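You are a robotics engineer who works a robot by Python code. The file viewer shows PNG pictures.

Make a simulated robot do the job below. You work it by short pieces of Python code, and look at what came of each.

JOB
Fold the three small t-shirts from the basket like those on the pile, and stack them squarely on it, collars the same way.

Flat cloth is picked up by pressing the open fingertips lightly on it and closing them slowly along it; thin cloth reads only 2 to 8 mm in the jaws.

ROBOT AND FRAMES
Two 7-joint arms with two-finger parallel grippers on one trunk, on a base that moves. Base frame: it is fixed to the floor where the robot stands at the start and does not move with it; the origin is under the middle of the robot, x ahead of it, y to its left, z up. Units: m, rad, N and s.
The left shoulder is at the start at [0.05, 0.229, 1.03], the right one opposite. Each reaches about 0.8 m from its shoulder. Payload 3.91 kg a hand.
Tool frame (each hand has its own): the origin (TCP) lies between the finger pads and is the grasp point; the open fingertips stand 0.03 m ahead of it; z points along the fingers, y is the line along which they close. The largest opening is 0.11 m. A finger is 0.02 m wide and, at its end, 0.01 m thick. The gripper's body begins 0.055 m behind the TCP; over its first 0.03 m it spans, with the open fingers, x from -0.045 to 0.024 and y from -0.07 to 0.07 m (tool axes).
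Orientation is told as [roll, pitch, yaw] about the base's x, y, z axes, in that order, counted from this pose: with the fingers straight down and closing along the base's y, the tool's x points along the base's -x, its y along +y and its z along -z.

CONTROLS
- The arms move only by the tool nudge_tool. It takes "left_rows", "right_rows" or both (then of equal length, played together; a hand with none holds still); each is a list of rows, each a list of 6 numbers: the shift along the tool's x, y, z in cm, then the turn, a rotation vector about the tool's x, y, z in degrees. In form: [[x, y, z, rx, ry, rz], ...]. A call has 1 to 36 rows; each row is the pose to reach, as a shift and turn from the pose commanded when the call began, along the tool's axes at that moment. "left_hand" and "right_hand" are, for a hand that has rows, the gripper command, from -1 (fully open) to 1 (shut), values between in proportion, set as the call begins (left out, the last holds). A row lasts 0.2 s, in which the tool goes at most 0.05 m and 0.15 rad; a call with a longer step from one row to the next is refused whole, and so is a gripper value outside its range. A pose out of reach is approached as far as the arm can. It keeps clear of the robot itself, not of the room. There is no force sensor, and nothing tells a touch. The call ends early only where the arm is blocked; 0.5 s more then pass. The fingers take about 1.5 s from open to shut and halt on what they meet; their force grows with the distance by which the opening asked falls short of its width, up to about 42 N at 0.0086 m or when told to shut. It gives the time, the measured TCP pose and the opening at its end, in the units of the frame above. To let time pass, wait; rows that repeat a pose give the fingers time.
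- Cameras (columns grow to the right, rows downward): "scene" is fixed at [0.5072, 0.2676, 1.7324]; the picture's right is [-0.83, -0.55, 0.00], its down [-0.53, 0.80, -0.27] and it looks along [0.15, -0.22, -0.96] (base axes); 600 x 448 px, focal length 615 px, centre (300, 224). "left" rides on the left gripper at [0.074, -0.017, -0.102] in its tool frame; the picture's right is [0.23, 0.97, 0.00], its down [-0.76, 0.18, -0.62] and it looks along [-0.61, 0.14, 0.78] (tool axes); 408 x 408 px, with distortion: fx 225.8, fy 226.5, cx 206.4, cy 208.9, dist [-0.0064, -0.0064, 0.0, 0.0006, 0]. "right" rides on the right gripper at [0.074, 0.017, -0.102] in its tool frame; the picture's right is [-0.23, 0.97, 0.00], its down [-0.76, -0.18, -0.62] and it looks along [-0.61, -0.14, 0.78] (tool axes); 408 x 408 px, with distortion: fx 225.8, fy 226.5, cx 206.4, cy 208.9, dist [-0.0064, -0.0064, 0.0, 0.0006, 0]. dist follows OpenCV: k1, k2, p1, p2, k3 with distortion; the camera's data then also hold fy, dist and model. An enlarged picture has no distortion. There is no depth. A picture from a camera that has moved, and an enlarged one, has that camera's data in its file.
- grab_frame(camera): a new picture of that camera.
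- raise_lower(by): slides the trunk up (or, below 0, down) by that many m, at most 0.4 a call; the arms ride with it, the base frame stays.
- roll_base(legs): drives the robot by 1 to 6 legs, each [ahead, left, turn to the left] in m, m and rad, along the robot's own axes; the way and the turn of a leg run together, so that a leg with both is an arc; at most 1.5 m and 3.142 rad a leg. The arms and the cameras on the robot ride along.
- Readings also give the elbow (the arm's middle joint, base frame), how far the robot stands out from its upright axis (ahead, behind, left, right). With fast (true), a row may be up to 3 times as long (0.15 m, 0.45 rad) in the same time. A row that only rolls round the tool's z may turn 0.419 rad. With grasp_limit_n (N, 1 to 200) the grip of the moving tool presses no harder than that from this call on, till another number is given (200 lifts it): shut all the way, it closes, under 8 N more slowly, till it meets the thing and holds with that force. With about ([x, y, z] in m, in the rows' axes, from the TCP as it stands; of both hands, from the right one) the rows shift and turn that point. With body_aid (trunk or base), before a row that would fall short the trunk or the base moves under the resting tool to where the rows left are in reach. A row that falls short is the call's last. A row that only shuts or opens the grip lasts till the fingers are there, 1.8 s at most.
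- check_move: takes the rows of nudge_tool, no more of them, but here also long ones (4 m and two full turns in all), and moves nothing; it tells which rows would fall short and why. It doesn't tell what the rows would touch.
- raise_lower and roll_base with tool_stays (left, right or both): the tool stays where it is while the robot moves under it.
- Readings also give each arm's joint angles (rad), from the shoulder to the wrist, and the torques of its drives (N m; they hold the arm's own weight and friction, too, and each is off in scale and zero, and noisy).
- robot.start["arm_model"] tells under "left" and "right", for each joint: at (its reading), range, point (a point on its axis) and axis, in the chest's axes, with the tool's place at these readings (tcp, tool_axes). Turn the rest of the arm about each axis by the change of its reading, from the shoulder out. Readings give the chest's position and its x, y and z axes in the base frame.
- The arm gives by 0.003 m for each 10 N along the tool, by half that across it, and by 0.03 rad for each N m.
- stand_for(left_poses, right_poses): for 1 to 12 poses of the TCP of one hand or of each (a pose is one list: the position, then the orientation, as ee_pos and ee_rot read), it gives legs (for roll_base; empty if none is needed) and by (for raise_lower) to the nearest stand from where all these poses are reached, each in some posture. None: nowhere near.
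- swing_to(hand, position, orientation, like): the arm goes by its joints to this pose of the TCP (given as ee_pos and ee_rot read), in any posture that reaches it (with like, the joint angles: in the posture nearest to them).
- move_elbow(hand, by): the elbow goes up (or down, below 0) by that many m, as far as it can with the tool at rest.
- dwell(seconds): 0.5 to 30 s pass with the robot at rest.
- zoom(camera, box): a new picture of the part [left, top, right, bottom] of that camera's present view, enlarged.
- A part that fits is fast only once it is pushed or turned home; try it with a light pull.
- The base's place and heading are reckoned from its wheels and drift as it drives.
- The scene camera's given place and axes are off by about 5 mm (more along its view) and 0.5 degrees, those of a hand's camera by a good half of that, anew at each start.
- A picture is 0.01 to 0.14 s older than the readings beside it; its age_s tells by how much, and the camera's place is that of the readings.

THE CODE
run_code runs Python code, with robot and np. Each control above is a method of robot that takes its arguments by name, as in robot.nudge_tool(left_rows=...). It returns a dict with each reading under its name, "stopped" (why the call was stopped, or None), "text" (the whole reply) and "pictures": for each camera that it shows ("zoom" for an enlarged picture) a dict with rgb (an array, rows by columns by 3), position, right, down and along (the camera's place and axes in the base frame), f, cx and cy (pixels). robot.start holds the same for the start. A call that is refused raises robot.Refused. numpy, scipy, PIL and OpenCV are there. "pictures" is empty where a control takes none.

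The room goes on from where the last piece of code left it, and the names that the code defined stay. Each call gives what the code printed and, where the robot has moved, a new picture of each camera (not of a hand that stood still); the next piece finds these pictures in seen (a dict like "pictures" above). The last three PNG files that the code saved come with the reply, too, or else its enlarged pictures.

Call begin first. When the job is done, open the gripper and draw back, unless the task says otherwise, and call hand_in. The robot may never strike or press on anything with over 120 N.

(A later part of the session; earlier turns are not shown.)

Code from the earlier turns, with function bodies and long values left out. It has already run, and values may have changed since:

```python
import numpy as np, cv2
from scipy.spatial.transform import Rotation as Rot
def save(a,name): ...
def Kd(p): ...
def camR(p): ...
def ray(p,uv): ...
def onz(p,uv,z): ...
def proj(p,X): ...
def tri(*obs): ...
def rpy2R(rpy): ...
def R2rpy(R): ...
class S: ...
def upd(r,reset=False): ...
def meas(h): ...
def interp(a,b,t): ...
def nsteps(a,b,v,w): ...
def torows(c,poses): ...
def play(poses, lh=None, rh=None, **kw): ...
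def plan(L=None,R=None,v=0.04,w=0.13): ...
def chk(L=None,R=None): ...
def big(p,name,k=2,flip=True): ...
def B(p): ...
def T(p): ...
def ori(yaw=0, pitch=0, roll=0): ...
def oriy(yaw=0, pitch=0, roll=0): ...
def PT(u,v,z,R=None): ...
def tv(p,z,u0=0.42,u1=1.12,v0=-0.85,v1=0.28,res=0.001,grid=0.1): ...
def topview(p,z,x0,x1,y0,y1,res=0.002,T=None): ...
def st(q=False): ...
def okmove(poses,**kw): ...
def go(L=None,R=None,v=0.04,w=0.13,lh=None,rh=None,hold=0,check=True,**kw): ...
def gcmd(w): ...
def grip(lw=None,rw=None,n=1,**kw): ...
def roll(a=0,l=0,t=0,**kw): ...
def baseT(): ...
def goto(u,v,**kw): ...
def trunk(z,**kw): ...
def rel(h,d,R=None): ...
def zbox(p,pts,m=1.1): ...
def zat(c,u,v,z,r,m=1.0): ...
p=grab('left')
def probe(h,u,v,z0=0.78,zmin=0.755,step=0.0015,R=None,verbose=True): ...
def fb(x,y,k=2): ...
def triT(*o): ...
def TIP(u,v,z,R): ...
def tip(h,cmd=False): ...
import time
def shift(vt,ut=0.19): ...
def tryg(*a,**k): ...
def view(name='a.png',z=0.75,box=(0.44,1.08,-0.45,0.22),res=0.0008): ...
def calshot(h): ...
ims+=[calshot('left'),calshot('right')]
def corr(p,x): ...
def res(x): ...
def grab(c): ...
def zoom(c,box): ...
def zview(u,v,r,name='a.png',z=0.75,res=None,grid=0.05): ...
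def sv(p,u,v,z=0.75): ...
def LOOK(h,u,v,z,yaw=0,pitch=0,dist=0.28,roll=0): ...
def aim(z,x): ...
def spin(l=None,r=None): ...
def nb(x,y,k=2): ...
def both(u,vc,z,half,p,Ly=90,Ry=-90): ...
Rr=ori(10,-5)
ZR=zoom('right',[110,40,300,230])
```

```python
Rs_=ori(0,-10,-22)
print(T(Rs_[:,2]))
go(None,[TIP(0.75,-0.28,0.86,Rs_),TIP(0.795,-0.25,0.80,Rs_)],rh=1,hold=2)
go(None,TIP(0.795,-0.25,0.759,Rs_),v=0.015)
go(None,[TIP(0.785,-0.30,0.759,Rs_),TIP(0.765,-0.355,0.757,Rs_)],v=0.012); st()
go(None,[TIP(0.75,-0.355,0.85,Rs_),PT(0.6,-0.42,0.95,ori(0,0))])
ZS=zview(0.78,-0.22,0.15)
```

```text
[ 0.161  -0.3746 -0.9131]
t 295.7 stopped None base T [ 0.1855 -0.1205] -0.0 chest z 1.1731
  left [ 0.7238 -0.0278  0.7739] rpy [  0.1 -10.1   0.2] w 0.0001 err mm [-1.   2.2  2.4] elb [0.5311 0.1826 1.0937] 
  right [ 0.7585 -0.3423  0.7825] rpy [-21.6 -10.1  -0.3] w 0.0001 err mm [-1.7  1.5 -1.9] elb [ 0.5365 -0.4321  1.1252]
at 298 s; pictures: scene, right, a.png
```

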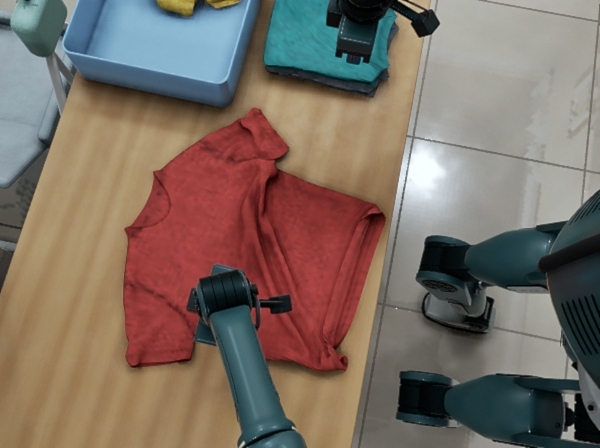

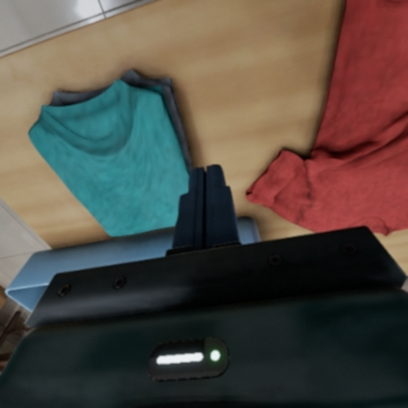

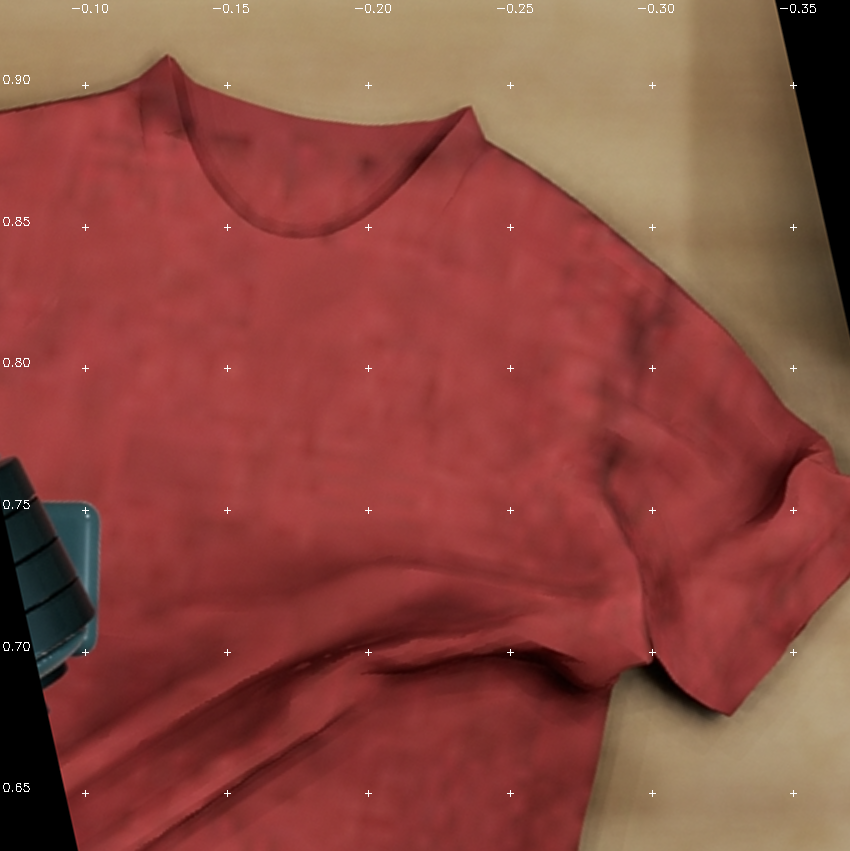

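```python
go([TIP(0.72,-0.03,0.82,ori(0,-10)),PT(0.58,0.15,0.92,ori(0,0))],LOOK('right',0.52,-0.22,0.75,0,5,0.2))
ZR=zat('right',0.52,-0.22,0.75,0.05); big(ZR,'b.png')
go(None,LOOK('right',0.52,-0.22,0.75,-70,-25,0.2))
ZR2=zat('right',0.52,-0.22,0.75,0.05); big(ZR2,'c.png')
```

```text
at 303 s; pictures: scene, right, left, b.png, c.png
```

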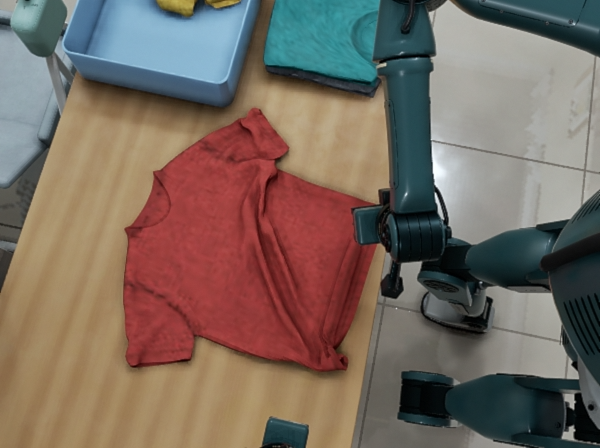

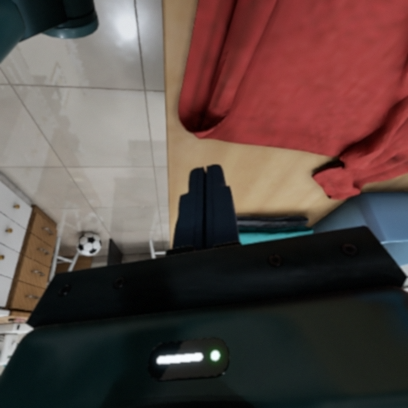

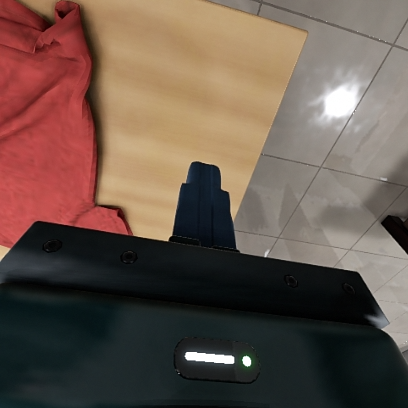

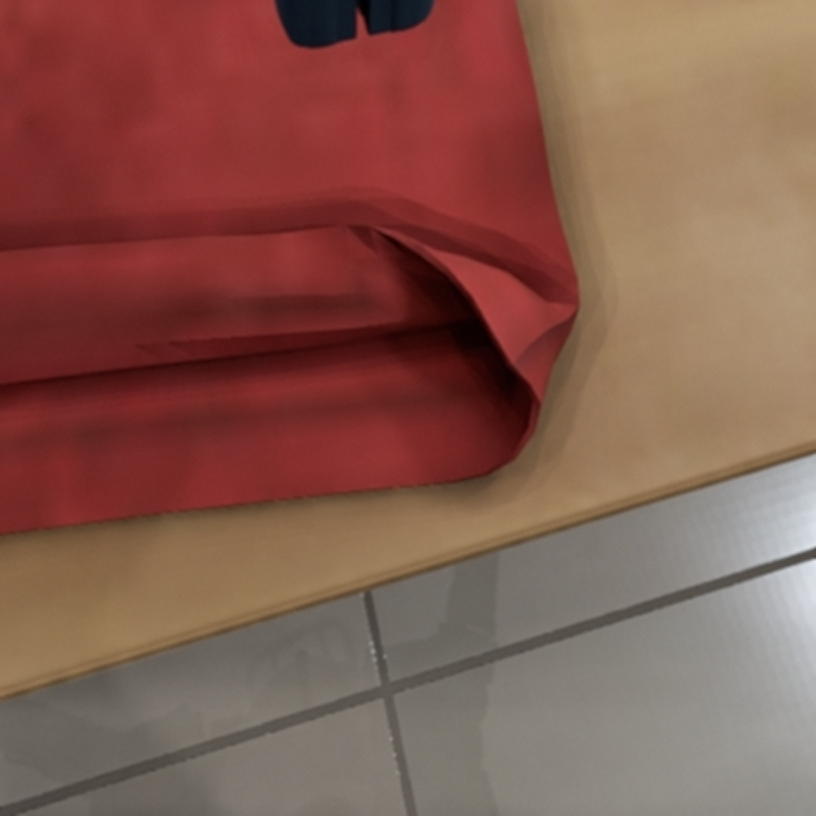

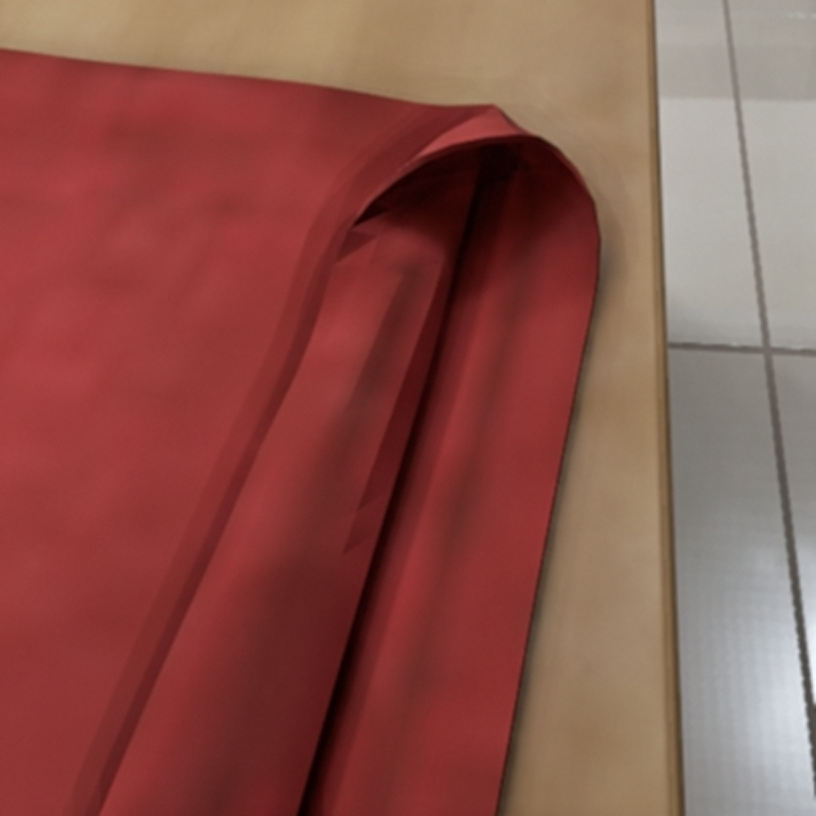

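```python
print(triT((ZR,fb(579,305)),(ZR2,fb(495,106))))
print(triT((ZR,fb(518,368)),(ZR2,fb(520,136))))
print(triT((ZR,fb(372,228)),(ZR2,fb(357,220))))
print(triT((ZR,fb(515,458)),(ZR2,fb(598,215))))
go(None,[PT(0.55,-0.35,0.92,ori(-40,0)),PT(0.58,-0.50,0.98,ori(-60,0))])
Rl=ori(0,0)
tryg([PT(0.55,-0.05,0.90,Rl),TIP(0.503,-0.226,0.79,Rl)],lh=gcmd(0.025),hold=2); st(True)
ZL=zoom('left',[110,40,300,230]); big(ZL,'a.png')
```

```text
(array([ 0.5167, -0.2555,  0.7622]), [0.002, 0.002])
(array([ 0.51  , -0.2413,  0.7698]), [0.0016, 0.0016])
(array([ 0.5349, -0.2247,  0.7681]), [0.0021, 0.0021])
(array([ 0.4984, -0.2397,  0.7537]), [0.0022, 0.0022])
t 308.8 stopped None base T [ 0.1855 -0.1205] -0.0 chest z 1.1829
  left [ 0.5055 -0.2235  0.8171] rpy [ 0.3 -0.1  0.2] w 0.0249 err mm [ 2.5  2.5 -2.9] elb [0.5321 0.0632 1.093 ] [1.295, -0.099, -1.881, 1.555, -1.85, 1.3, -1.407]
  right [ 0.5781 -0.4981  0.9768] rpy [  0.2   0.1 -60.2] w 0.0001 err mm [-1.9  1.9 -3.2] elb [ 0.3205 -0.6489  1.199 ] [1.897, 1.381, -1.993, 1.979, -1.553, 1.45, -1.503]
at 309 s; pictures: scene, right, left, a.png
```

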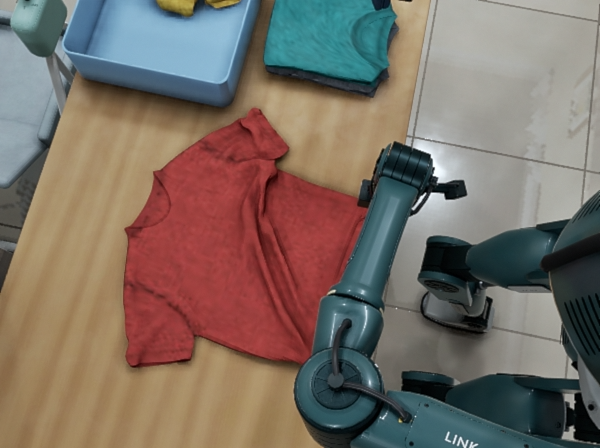

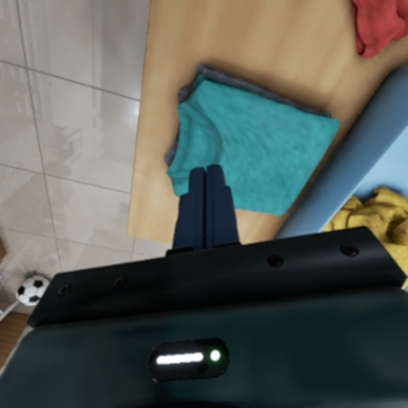

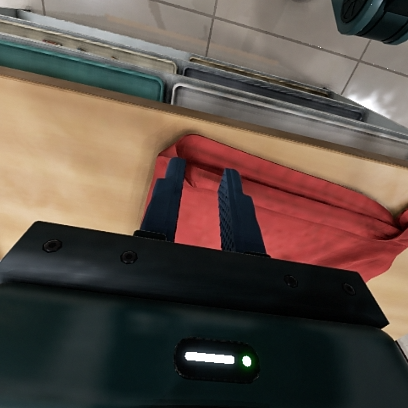

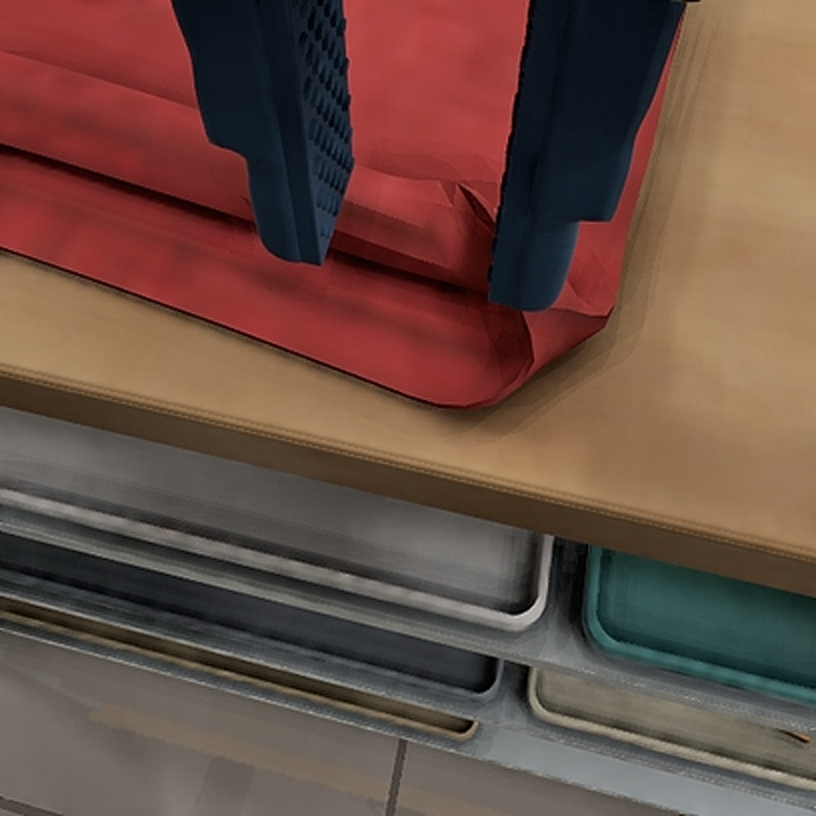

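```python
go(TIP(0.504,-0.246,0.785,Rl),lh=gcmd(0.032),hold=2)
go(TIP(0.504,-0.246,0.748,Rl),v=0.012); st()
ZL=zoom('left',[110,70,300,260]); big(ZL,'a.png')
grip(0,None,n=3,grasp_limit_n=15); st()
go(TIP(0.52,-0.235,0.80,Rl),v=0.015); st()
ZL=zoom('left',[110,70,300,260]); big(ZL,'b.png')
```

```text
t 310.6 stopped None base T [ 0.1855 -0.1205] -0.0 chest z 1.1829
  left [ 0.5044 -0.2429  0.7768] rpy [ 0.3 -0.1  0.2] w 0.0321 err mm [ 0.4  3.1 -1.2] elb [0.5185 0.038  1.0701] 
  right [ 0.5779 -0.4985  0.9766] rpy [  0.2   0.1 -60.2] w 0.0001 err mm [-2.1  1.5 -3.4] elb [ 0.3205 -0.6489  1.199 ] 
t 313.4 stopped None base T [ 0.1855 -0.1205] -0.0 chest z 1.1829
  left [ 0.5043 -0.2429  0.7768] rpy [ 0.3 -0.1  0.2] w 0.0019 err mm [ 0.3  3.1 -1.2] elb [0.5185 0.038  1.0701] 
  right [ 0.5779 -0.4985  0.9766] rpy [  0.2   0.1 -60.2] w 0.0001 err mm [-2.1  1.5 -3.4] elb [ 0.3205 -0.6489  1.199 ] 
t 314.6 stopped None base T [ 0.1855 -0.1205] -0.0 chest z 1.1829
  left [ 0.5193 -0.2325  0.8296] rpy [ 0.2 -0.1  0.2] w 0.0019 err mm [-0.7  2.5 -0.4] elb [0.5332 0.0533 1.1009] 
  right [ 0.5779 -0.4985  0.9766] rpy [  0.2   0.1 -60.2] w 0.0001 err mm [-2.1  1.5 -3.4] elb [ 0.3205 -0.6489  1.199 ]
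at 315 s; pictures: scene, left, a.png, b.png
```

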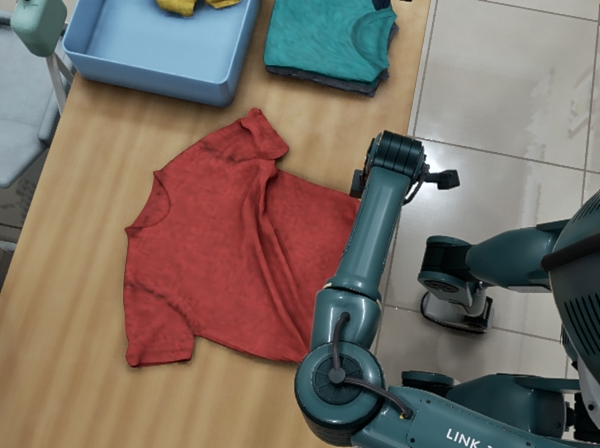

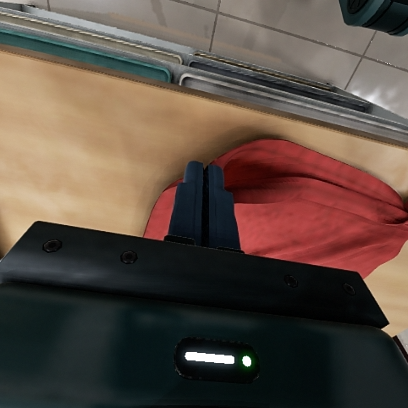

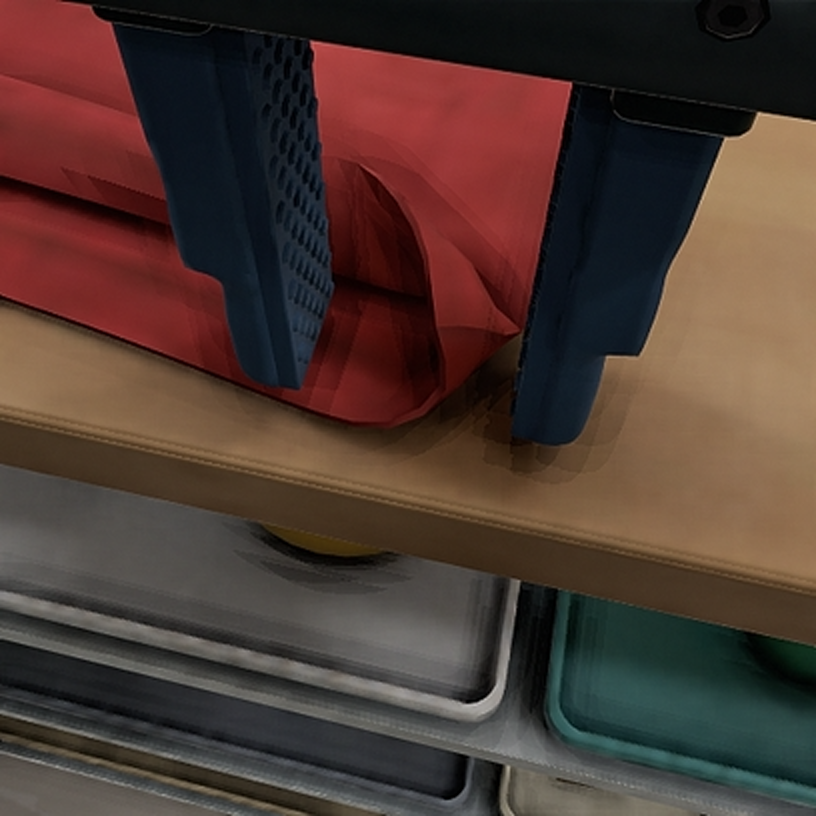

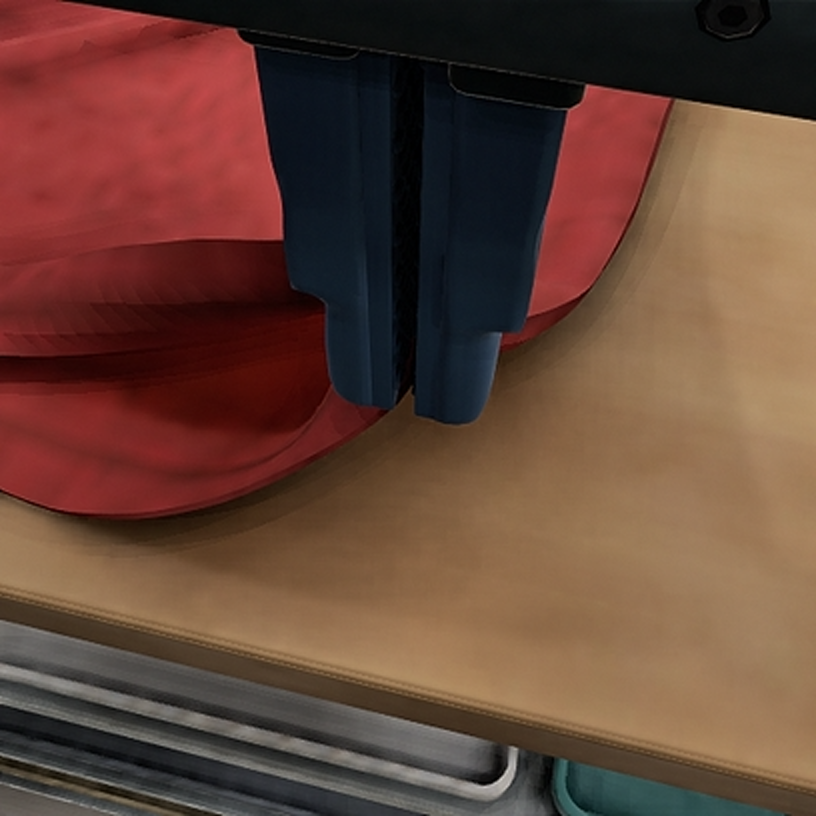

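```python
t0=time.time()
go([TIP(0.60,-0.17,0.92,ori(30,0)),TIP(0.68,-0.08,1.05,ori(90,-10))],v=0.04,w=0.14)
trunk(1.25)
go(TIP(0.72,0.0,1.28,ori(170,-25)),v=0.04,w=0.14)
RSIDE=aim([0.3,1,0.0],[0,0,1])
tryg(None,[TIP(0.62,-0.36,1.04,aim([0.2,0.6,-0.7],[0,0.5,1])),TIP(0.67,-0.24,1.02,RSIDE)],rh=-1,hold=3); st(True)
ZR=zoom('right',[90,0,300,210]); big(ZR,'a.png',2,False)
ZL=zoom('left',[100,20,320,240]); big(ZL,'b.png',2,False); print(time.time()-t0)
```

```text
t 325.4 stopped None base T [ 0.1855 -0.1205] -0.0 chest z 1.2469
  left [0.7073 0.0006 1.3071] rpy [ -4.6  24.5 169.2] w 0.0019 err mm [-0.1  0.6 -0.1] elb [0.4918 0.2439 1.3649] [1.997, 0.504, -1.407, 1.538, -1.583, 1.73, 0.853]
  right [ 0.6625 -0.2679  1.0218] rpy [ -18.9   89.8 -125.3] w 0.11 err mm [1.1 0.8 1.8] elb [ 0.3868 -0.6074  1.1555] [0.998, 1.051, -1.541, 1.662, 0.202, 0.719, -2.253]
124.35906076431274
at 326 s; pictures: scene, right, left, a.png, b.png
```

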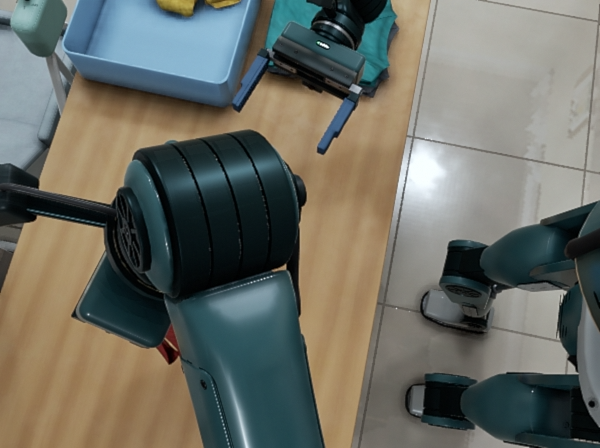

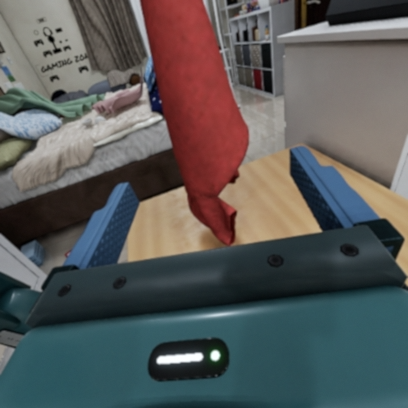

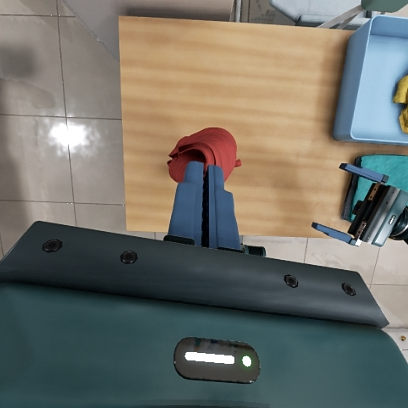

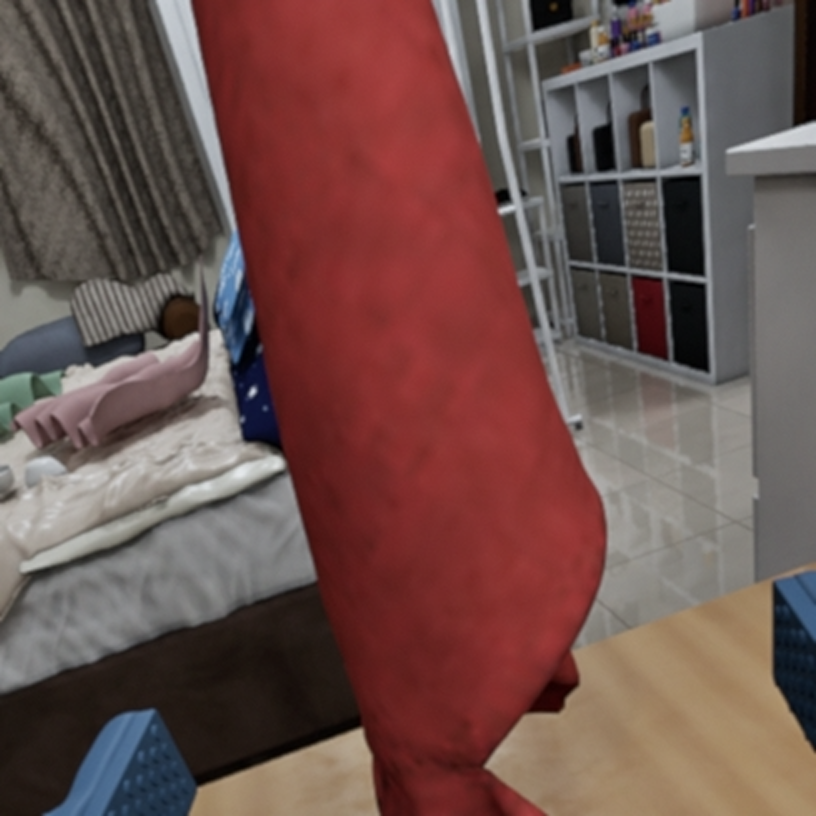

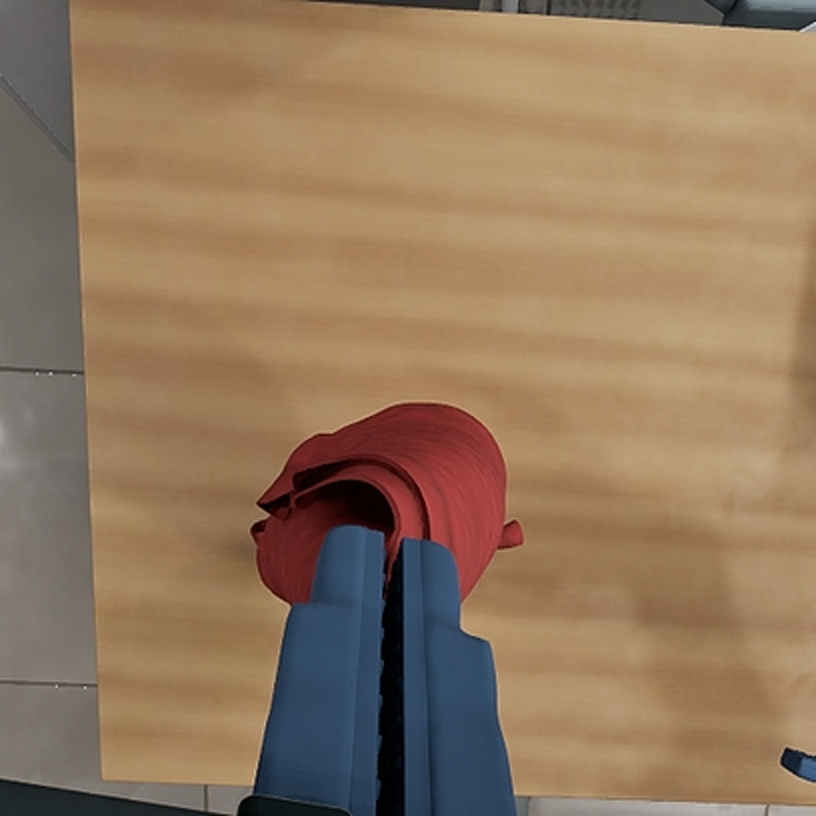

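```python
go([TIP(0.72,0.0,1.28,ori(80,-22)),TIP(0.72,0.0,1.28,ori(-15,-20))],w=0.14,hold=6); st(True)
ZR=zoom('right',[90,0,300,210]); big(ZR,'a.png',2,False)
p=grab('left'); ZL=zoom('left',zbox(p,[[0.65,-0.08,1.0],[0.79,0.08,1.0],[0.65,0.08,1.0],[0.79,-0.08,1.0],[0.72,0,1.28]])); big(ZL,'b.png',2,False)
```

```text
Traceback (most recent call last):
  File "code68", line 2, in <module>
    go([TIP(0.72,0.0,1.28,ori(80,-22)),TIP(0.72,0.0,1.28,ori(-15,-20))],w=0.14,hold=6); st(True)
    ~~^^^^^^^^^^^^^^^^^^^^^^^^^^^^^^^^^^^^^^^^^^^^^^^^^^^^^^^^^^^^^^^^^^^^^^^^^^^^^^^^
RuntimeError: not moved: left hand would fall short: row 24 (row 24: joint 3, 7 at its end (1 is at the shoulder); short by 0.002 m and 0.471 rad; another posture of the arm reaches the last pose; with body_aid the robot looks for a place from which the rows are in reach)
at 328 s; pictures: scene
```

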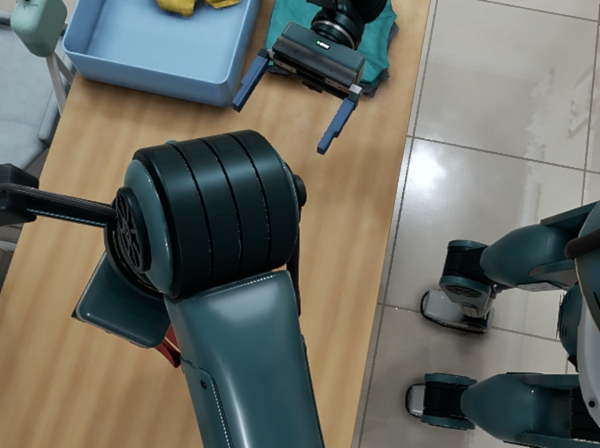

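```python
def spin(l=None,r=None,step=22):
    poses={}; n=int(np.ceil(max(abs(l or 0),abs(r or 0))/step))
    for h,a in (('left',l),('right',r)):
        if a is None: continue
        p,R=S.cmd[h]; poses[h]=[(p,R@Rot.from_euler('z',a*(i+1)/n,degrees=True).as_matrix()) for i in range(n)]
    ok,t=okmove(poses)
    if not ok: raise RuntimeError(t)
    return play(poses)
spin(l=100,step=12); st(True)
spin(l=70,step=12); st(True)
robot.dwell(seconds=1.5)
ZR=zoom('right',[90,0,300,210]); big(ZR,'a.png',2,False)
p=grab('left'); ZL=zoom('left',zbox(p,[[0.65,-0.08,1.0],[0.79,0.08,1.0],[0.65,0.08,1.0],[0.79,-0.08,1.0],[0.72,0,1.28]])); big(ZL,'b.png',2,False)
```

```text
t 331.1 stopped None base T [ 0.1855 -0.1205] -0.0 chest z 1.2484
  left [0.7068 0.0014 1.3081] rpy [-23.3  -8.1  71.6] w 0.0019 err mm [-0.5  1.4  0.9] elb [0.493  0.2427 1.3647] [1.998, 0.508, -1.408, 1.543, -1.576, 1.728, -0.892]
  right [ 0.6624 -0.268   1.0219] rpy [ -12.9   89.7 -119.3] w 0.11 err mm [1.1 0.7 1.9] elb [ 0.3883 -0.608   1.1533] [0.997, 1.049, -1.543, 1.658, 0.202, 0.719, -2.255]
t 333.0 stopped None base T [ 0.1855 -0.1205] -0.0 chest z 1.2484
  left [0.7073 0.001  1.3088] rpy [ -0.2 -24.7   0.2] w 0.0019 err mm [-0.   1.   1.6] elb [0.4926 0.2452 1.3667] [1.993, 0.51, -1.4, 1.543, -1.581, 1.735, -2.11]
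  right [ 0.6624 -0.268   1.0218] rpy [ -14.    89.7 -120.4] w 0.11 err mm [1.1 0.7 1.8] elb [ 0.3883 -0.608   1.1533] [0.997, 1.049, -1.543, 1.658, 0.202, 0.719, -2.255]
at 335 s; pictures: scene, left, a.png, b.png
```

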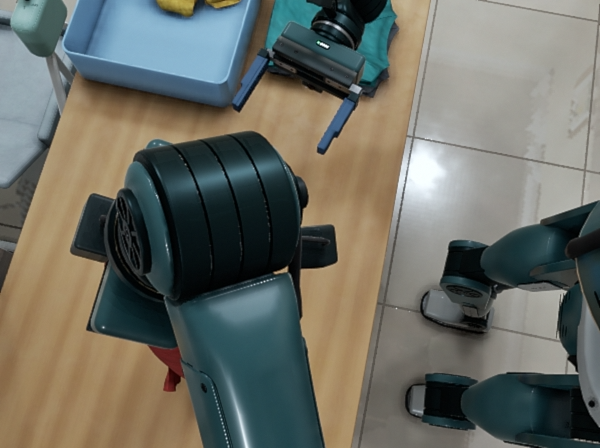

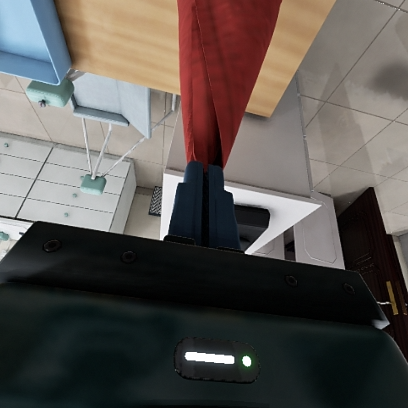

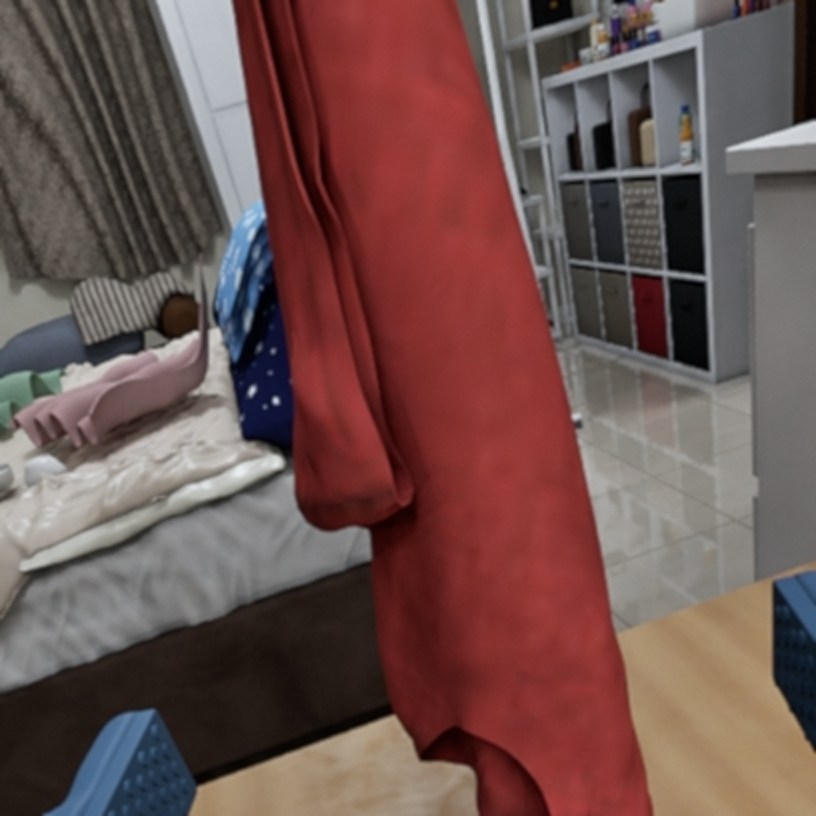

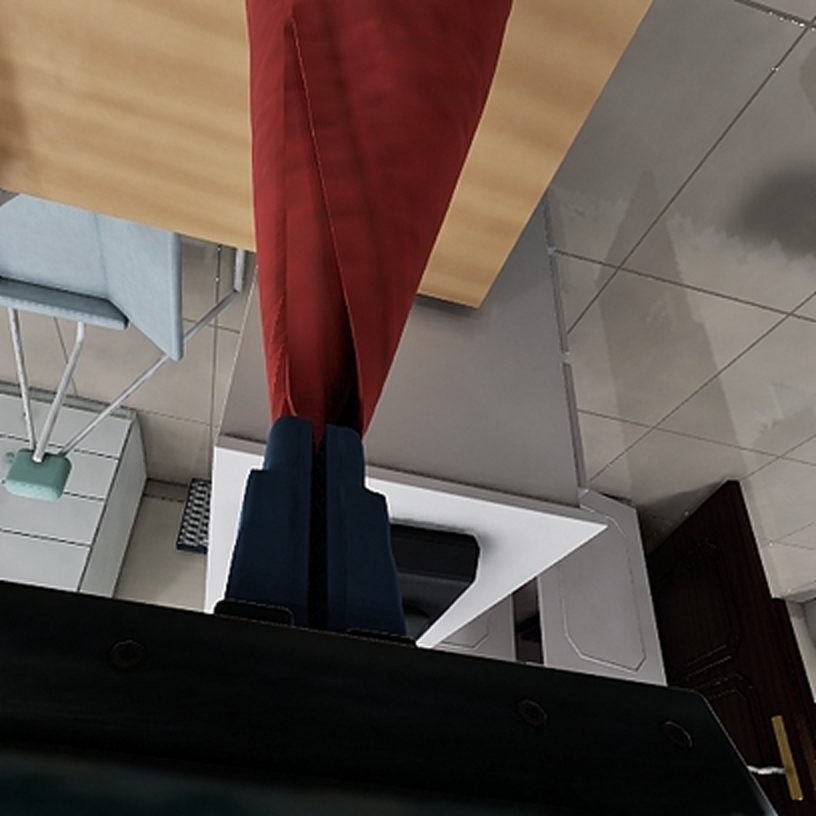

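```python
ZRa=ZR
tryg(None,TIP(0.76,-0.15,1.0,aim([-0.1,1,0.05],[0,0,1])),hold=1); st(True)
ZR=zoom('right',[90,0,300,210]); big(ZR,'a.png',2,False)
```

```text
t 339.0 stopped None base T [ 0.1854 -0.1206] -0.0 chest z 1.2484
  left [ 0.7064 -0.0004  1.3094] rpy [ -0.2 -24.7   0.4] w 0.0019 err mm [-0.9 -0.4  2.2] elb [0.4935 0.242  1.3647] [1.993, 0.508, -1.4, 1.543, -1.581, 1.735, -2.108]
  right [ 0.7606 -0.1784  1.0015] rpy [-178.9   86.9   97.2] w 0.11 err mm [-2.3  1.4  3. ] elb [ 0.517  -0.4193  1.1211] [1.134, 0.3, -1.602, 0.538, 0.037, 1.447, -2.021]
at 339 s; pictures: scene, right, a.png
```

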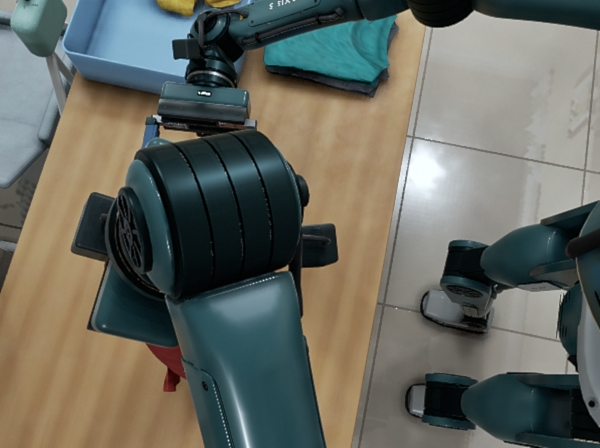

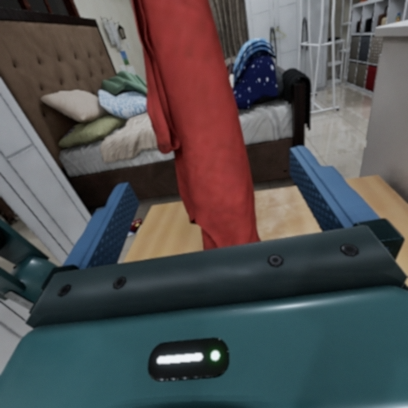

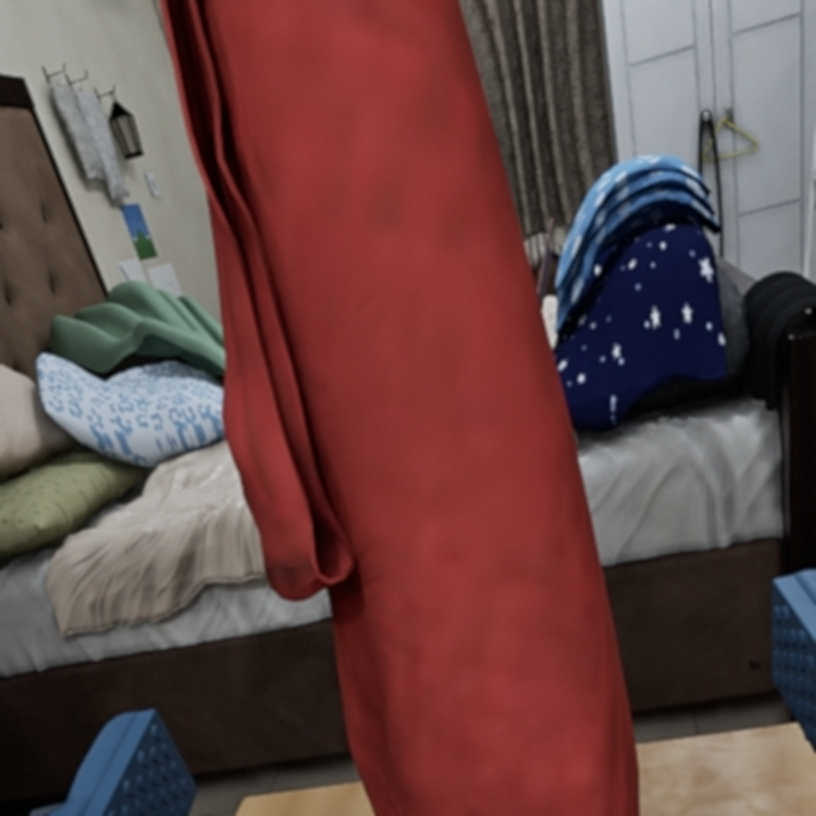

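```python
print('loop bottom',triT((ZRa,nb(403,508)),(ZR,nb(335,583))))
print('loop inner',triT((ZRa,nb(413,490)),(ZR,nb(354,558))))
print('loop outer',triT((ZRa,nb(394,480)),(ZR,nb(315,552))))
print('flap low',triT((ZRa,nb(330,530)),(ZR,nb(295,599))))
print('kink',triT((ZRa,nb(331,236)),(ZR,nb(240,222))))
print(T(ZRa['position']),T(ZR['position']))
for z in (1.0,):
    for p,pts in ((ZRa,[(372,560),(600,530)]),(ZR,[(330,600),(598,540)])):
        print([T(ray(p,nb(*q))[1]) for q in pts])
```

```text
loop bottom (array([ 0.7012, -0.0311,  0.9843]), [0.0006, 0.0006])
loop inner (array([ 0.7077, -0.0257,  0.9885]), [0.0001, 0.0001])
loop outer (array([ 0.7   , -0.036 ,  0.9967]), [0.0009, 0.0009])
flap low (array([0.6734, 0.0021, 0.9722]), [0.0028, 0.0028])
kink (array([ 0.7034, -0.0219,  1.0769]), [0.0009, 0.0009])
[ 0.65   -0.3701  1.097 ] [ 0.7894 -0.2824  1.07  ]
[array([ 0.0918,  0.9318, -0.3511]), array([ 0.3327,  0.8645, -0.3768])]
[array([-0.3241,  0.889 , -0.3233]), array([-0.0272,  0.9431, -0.3313])]
at 339 s; pictures: none, as the robot has not moved
```

```python
a=np.radians(115); d=np.array([np.cos(a),np.sin(a),-0.1]); d/=np.linalg.norm(d); Rr=aim(d,[0,0,1])
A=np.array([0.702,-0.031,0.999])
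tryg(None,TIP(*(A-0.025*d),Rr),rh=gcmd(0.03),hold=3); st(True)
ZR=zoom('right',[120,60,290,230]); big(ZR,'a.png',2,False)
```

```text
not moved: right hand would fall short: row 3 (row 3: the arm is stretched; short by 0.004 m and 0.017 rad; the last pose is in reach with the trunk moved by -0.05 m; with body_aid the robot looks for a place from which the rows are in reach)
t 339.0 stopped None base T [ 0.1854 -0.1206] -0.0 chest z 1.2484
  left [ 0.7064 -0.0004  1.3094] rpy [ -0.2 -24.7   0.4] w 0.0019 err mm [-0.9 -0.4  2.2] elb [0.4935 0.242  1.3647] [1.993, 0.508, -1.4, 1.543, -1.581, 1.735, -2.108]
  right [ 0.7606 -0.1784  1.0015] rpy [-178.9   86.9   97.2] w 0.11 err mm [-2.3  1.4  3. ] elb [ 0.517  -0.4193  1.1211] [1.134, 0.3, -1.602, 0.538, 0.037, 1.447, -2.021]
at 341 s; pictures: scene, a.png
```

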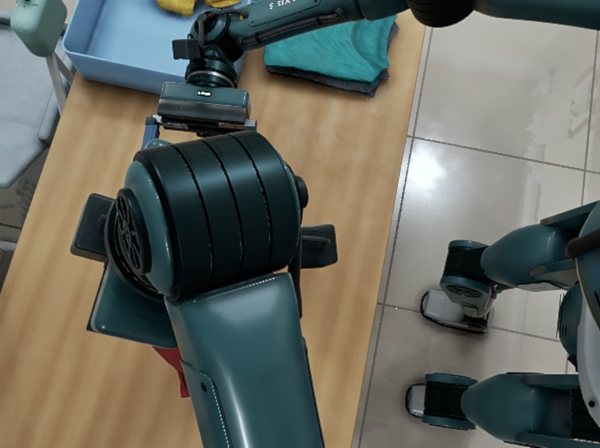

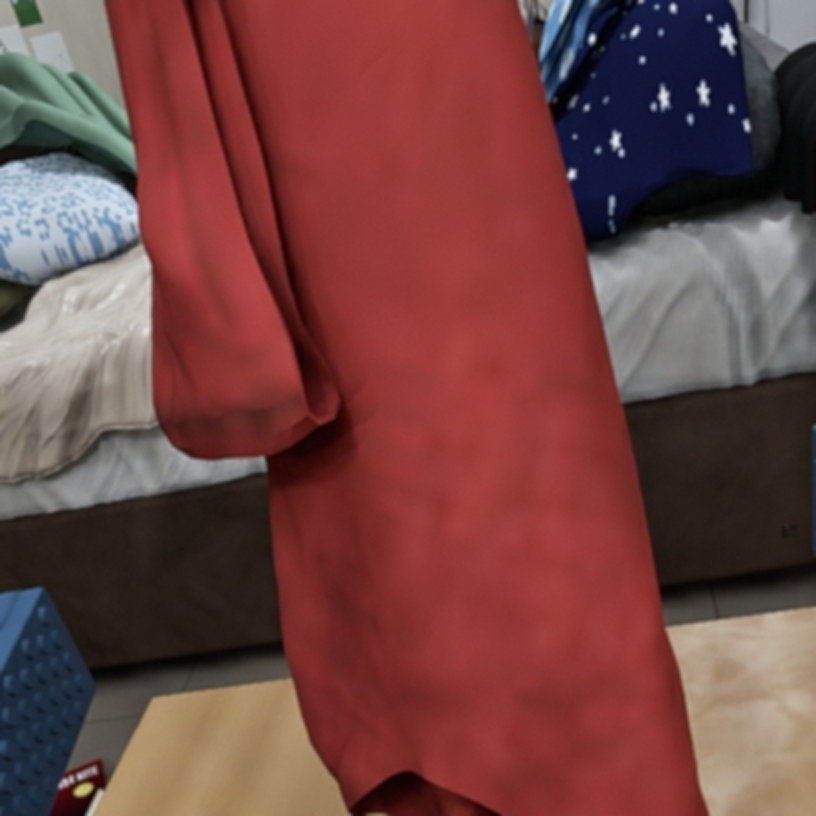

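```python
tryg(TIP(0.69,0.0,1.265,ori(-22,-12)),TIP(0.70,-0.16,0.99,aim([0.0,1,0.0],[0,0,1])),v=0.015,w=0.06); st(True)
for i in range(3):
    upd(robot.dwell(seconds=1.0)); p=zoom('right',[120,40,290,210])
    if i==0: ims=[]
    ims.append(p['rgb'])
save(np.hstack(ims),'c.png')
ZR=p; big(ZR,'a.png',2,False)
ZL=zoom('left',[90,0,290,200]); big(ZL,'b.png',2,False)
```

```text
t 343.3 stopped None base T [ 0.1855 -0.1205] -0.0 chest z 1.2461
  left [0.6825 0.0021 1.2961] rpy [  4.5 -11.  -22.4] w 0.0019 err mm [-1.2  2.1  1.8] elb [0.4891 0.2357 1.3717] [2.026, 0.482, -1.464, 1.463, -1.37, 1.81, -2.513]
  right [ 0.6976 -0.1903  0.9898] rpy [ -43.3   90.  -133.1] w 0.11 err mm [-2.4 -0.3 -0.2] elb [ 0.4712 -0.5214  1.1293] [1.107, 0.654, -1.646, 1.21, 0.068, 1.018, -2.115]
at 347 s; pictures: scene, right, left, c.png, a.png, b.png
```

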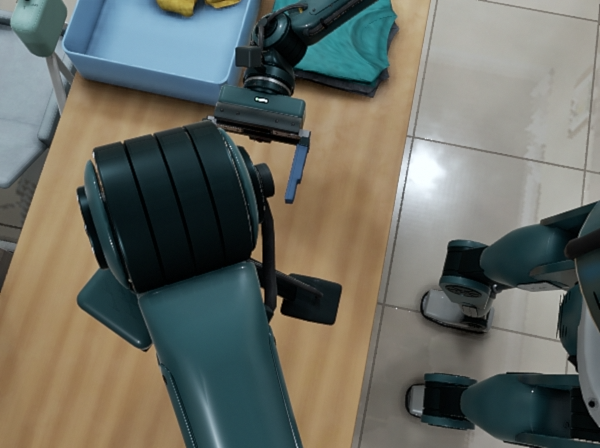

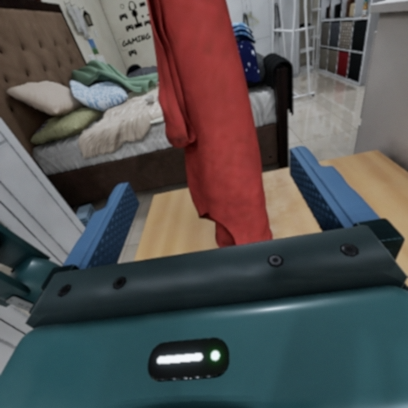

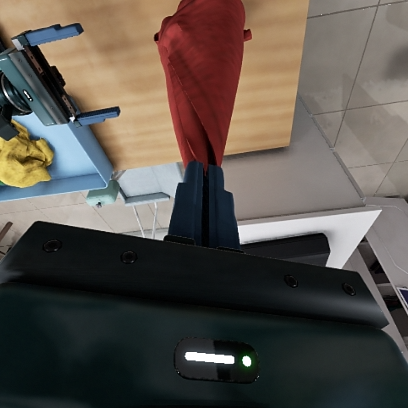

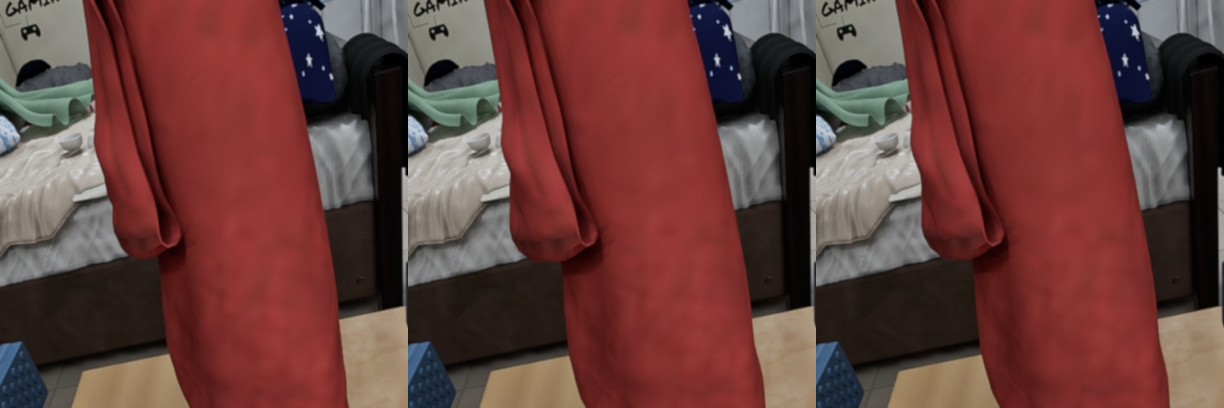

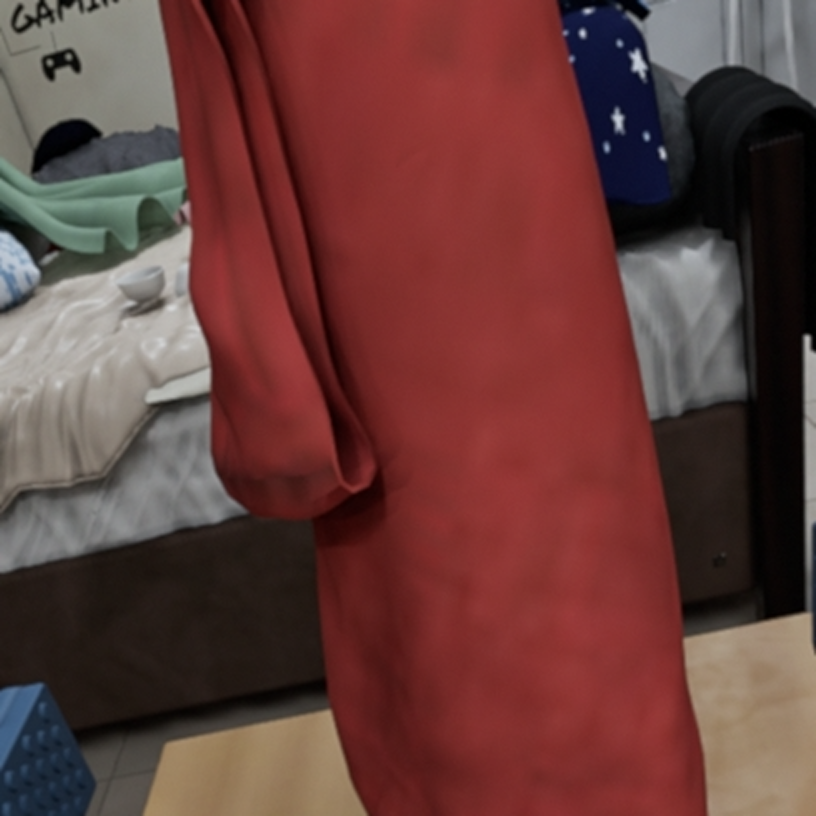

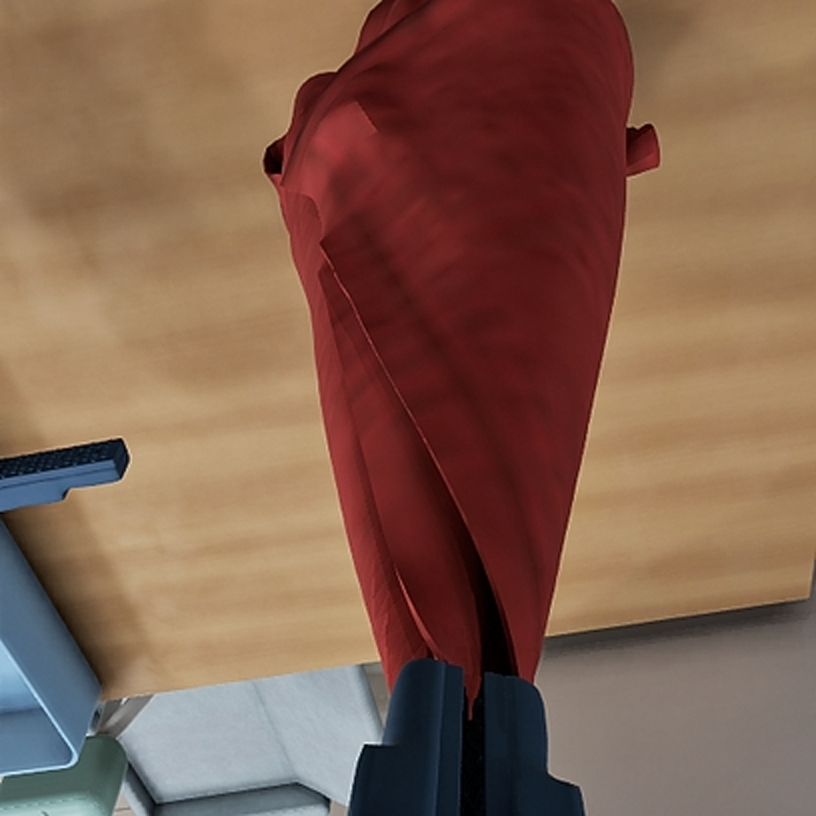

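```python
X,e=triT((ZR,nb(357,490)),(ZL,nb(267,160))); print(X,e)
print(triT((ZR,nb(260,517)),(ZL,nb(315,78))))
a=np.radians(105); d=np.array([np.cos(a),np.sin(a),-0.1]); d/=np.linalg.norm(d); Rr=aim(d,[0,0,1])
A=X+np.array([-0.001,0,0.014])
tryg(None,TIP(*(A-0.02*d),Rr),rh=gcmd(0.03),hold=4); st(True)
ZR=zoom('right',[120,60,290,230]); big(ZR,'a.png',2,False)
ZL=zoom('left',[110,0,230,120]); big(ZL,'b.png',2,False)
```

```text
[ 0.6768 -0.0631  0.9759] [0.0044, 0.0044]
(array([ 0.6536, -0.0415,  0.9675]), [0.0005, 0.0005])
t 349.8 stopped None base T [ 0.1855 -0.1205] -0.0 chest z 1.2487
  left [0.682  0.002  1.2964] rpy [  4.3 -11.2 -22.2] w 0.0019 err mm [-1.8  2.   2.1] elb [0.4927 0.2388 1.3733] [2.023, 0.487, -1.463, 1.471, -1.37, 1.805, -2.506]
  right [ 0.6876 -0.111   0.9974] rpy [ -2.5  84.5 -77.3] w 0.0829 err mm [-1.1  0.1  2.6] elb [ 0.5144 -0.4531  1.1463] [1.215, 0.405, -1.742, 1.033, -0.047, 1.145, -1.995]
at 350 s; pictures: scene, right, a.png, b.png
```

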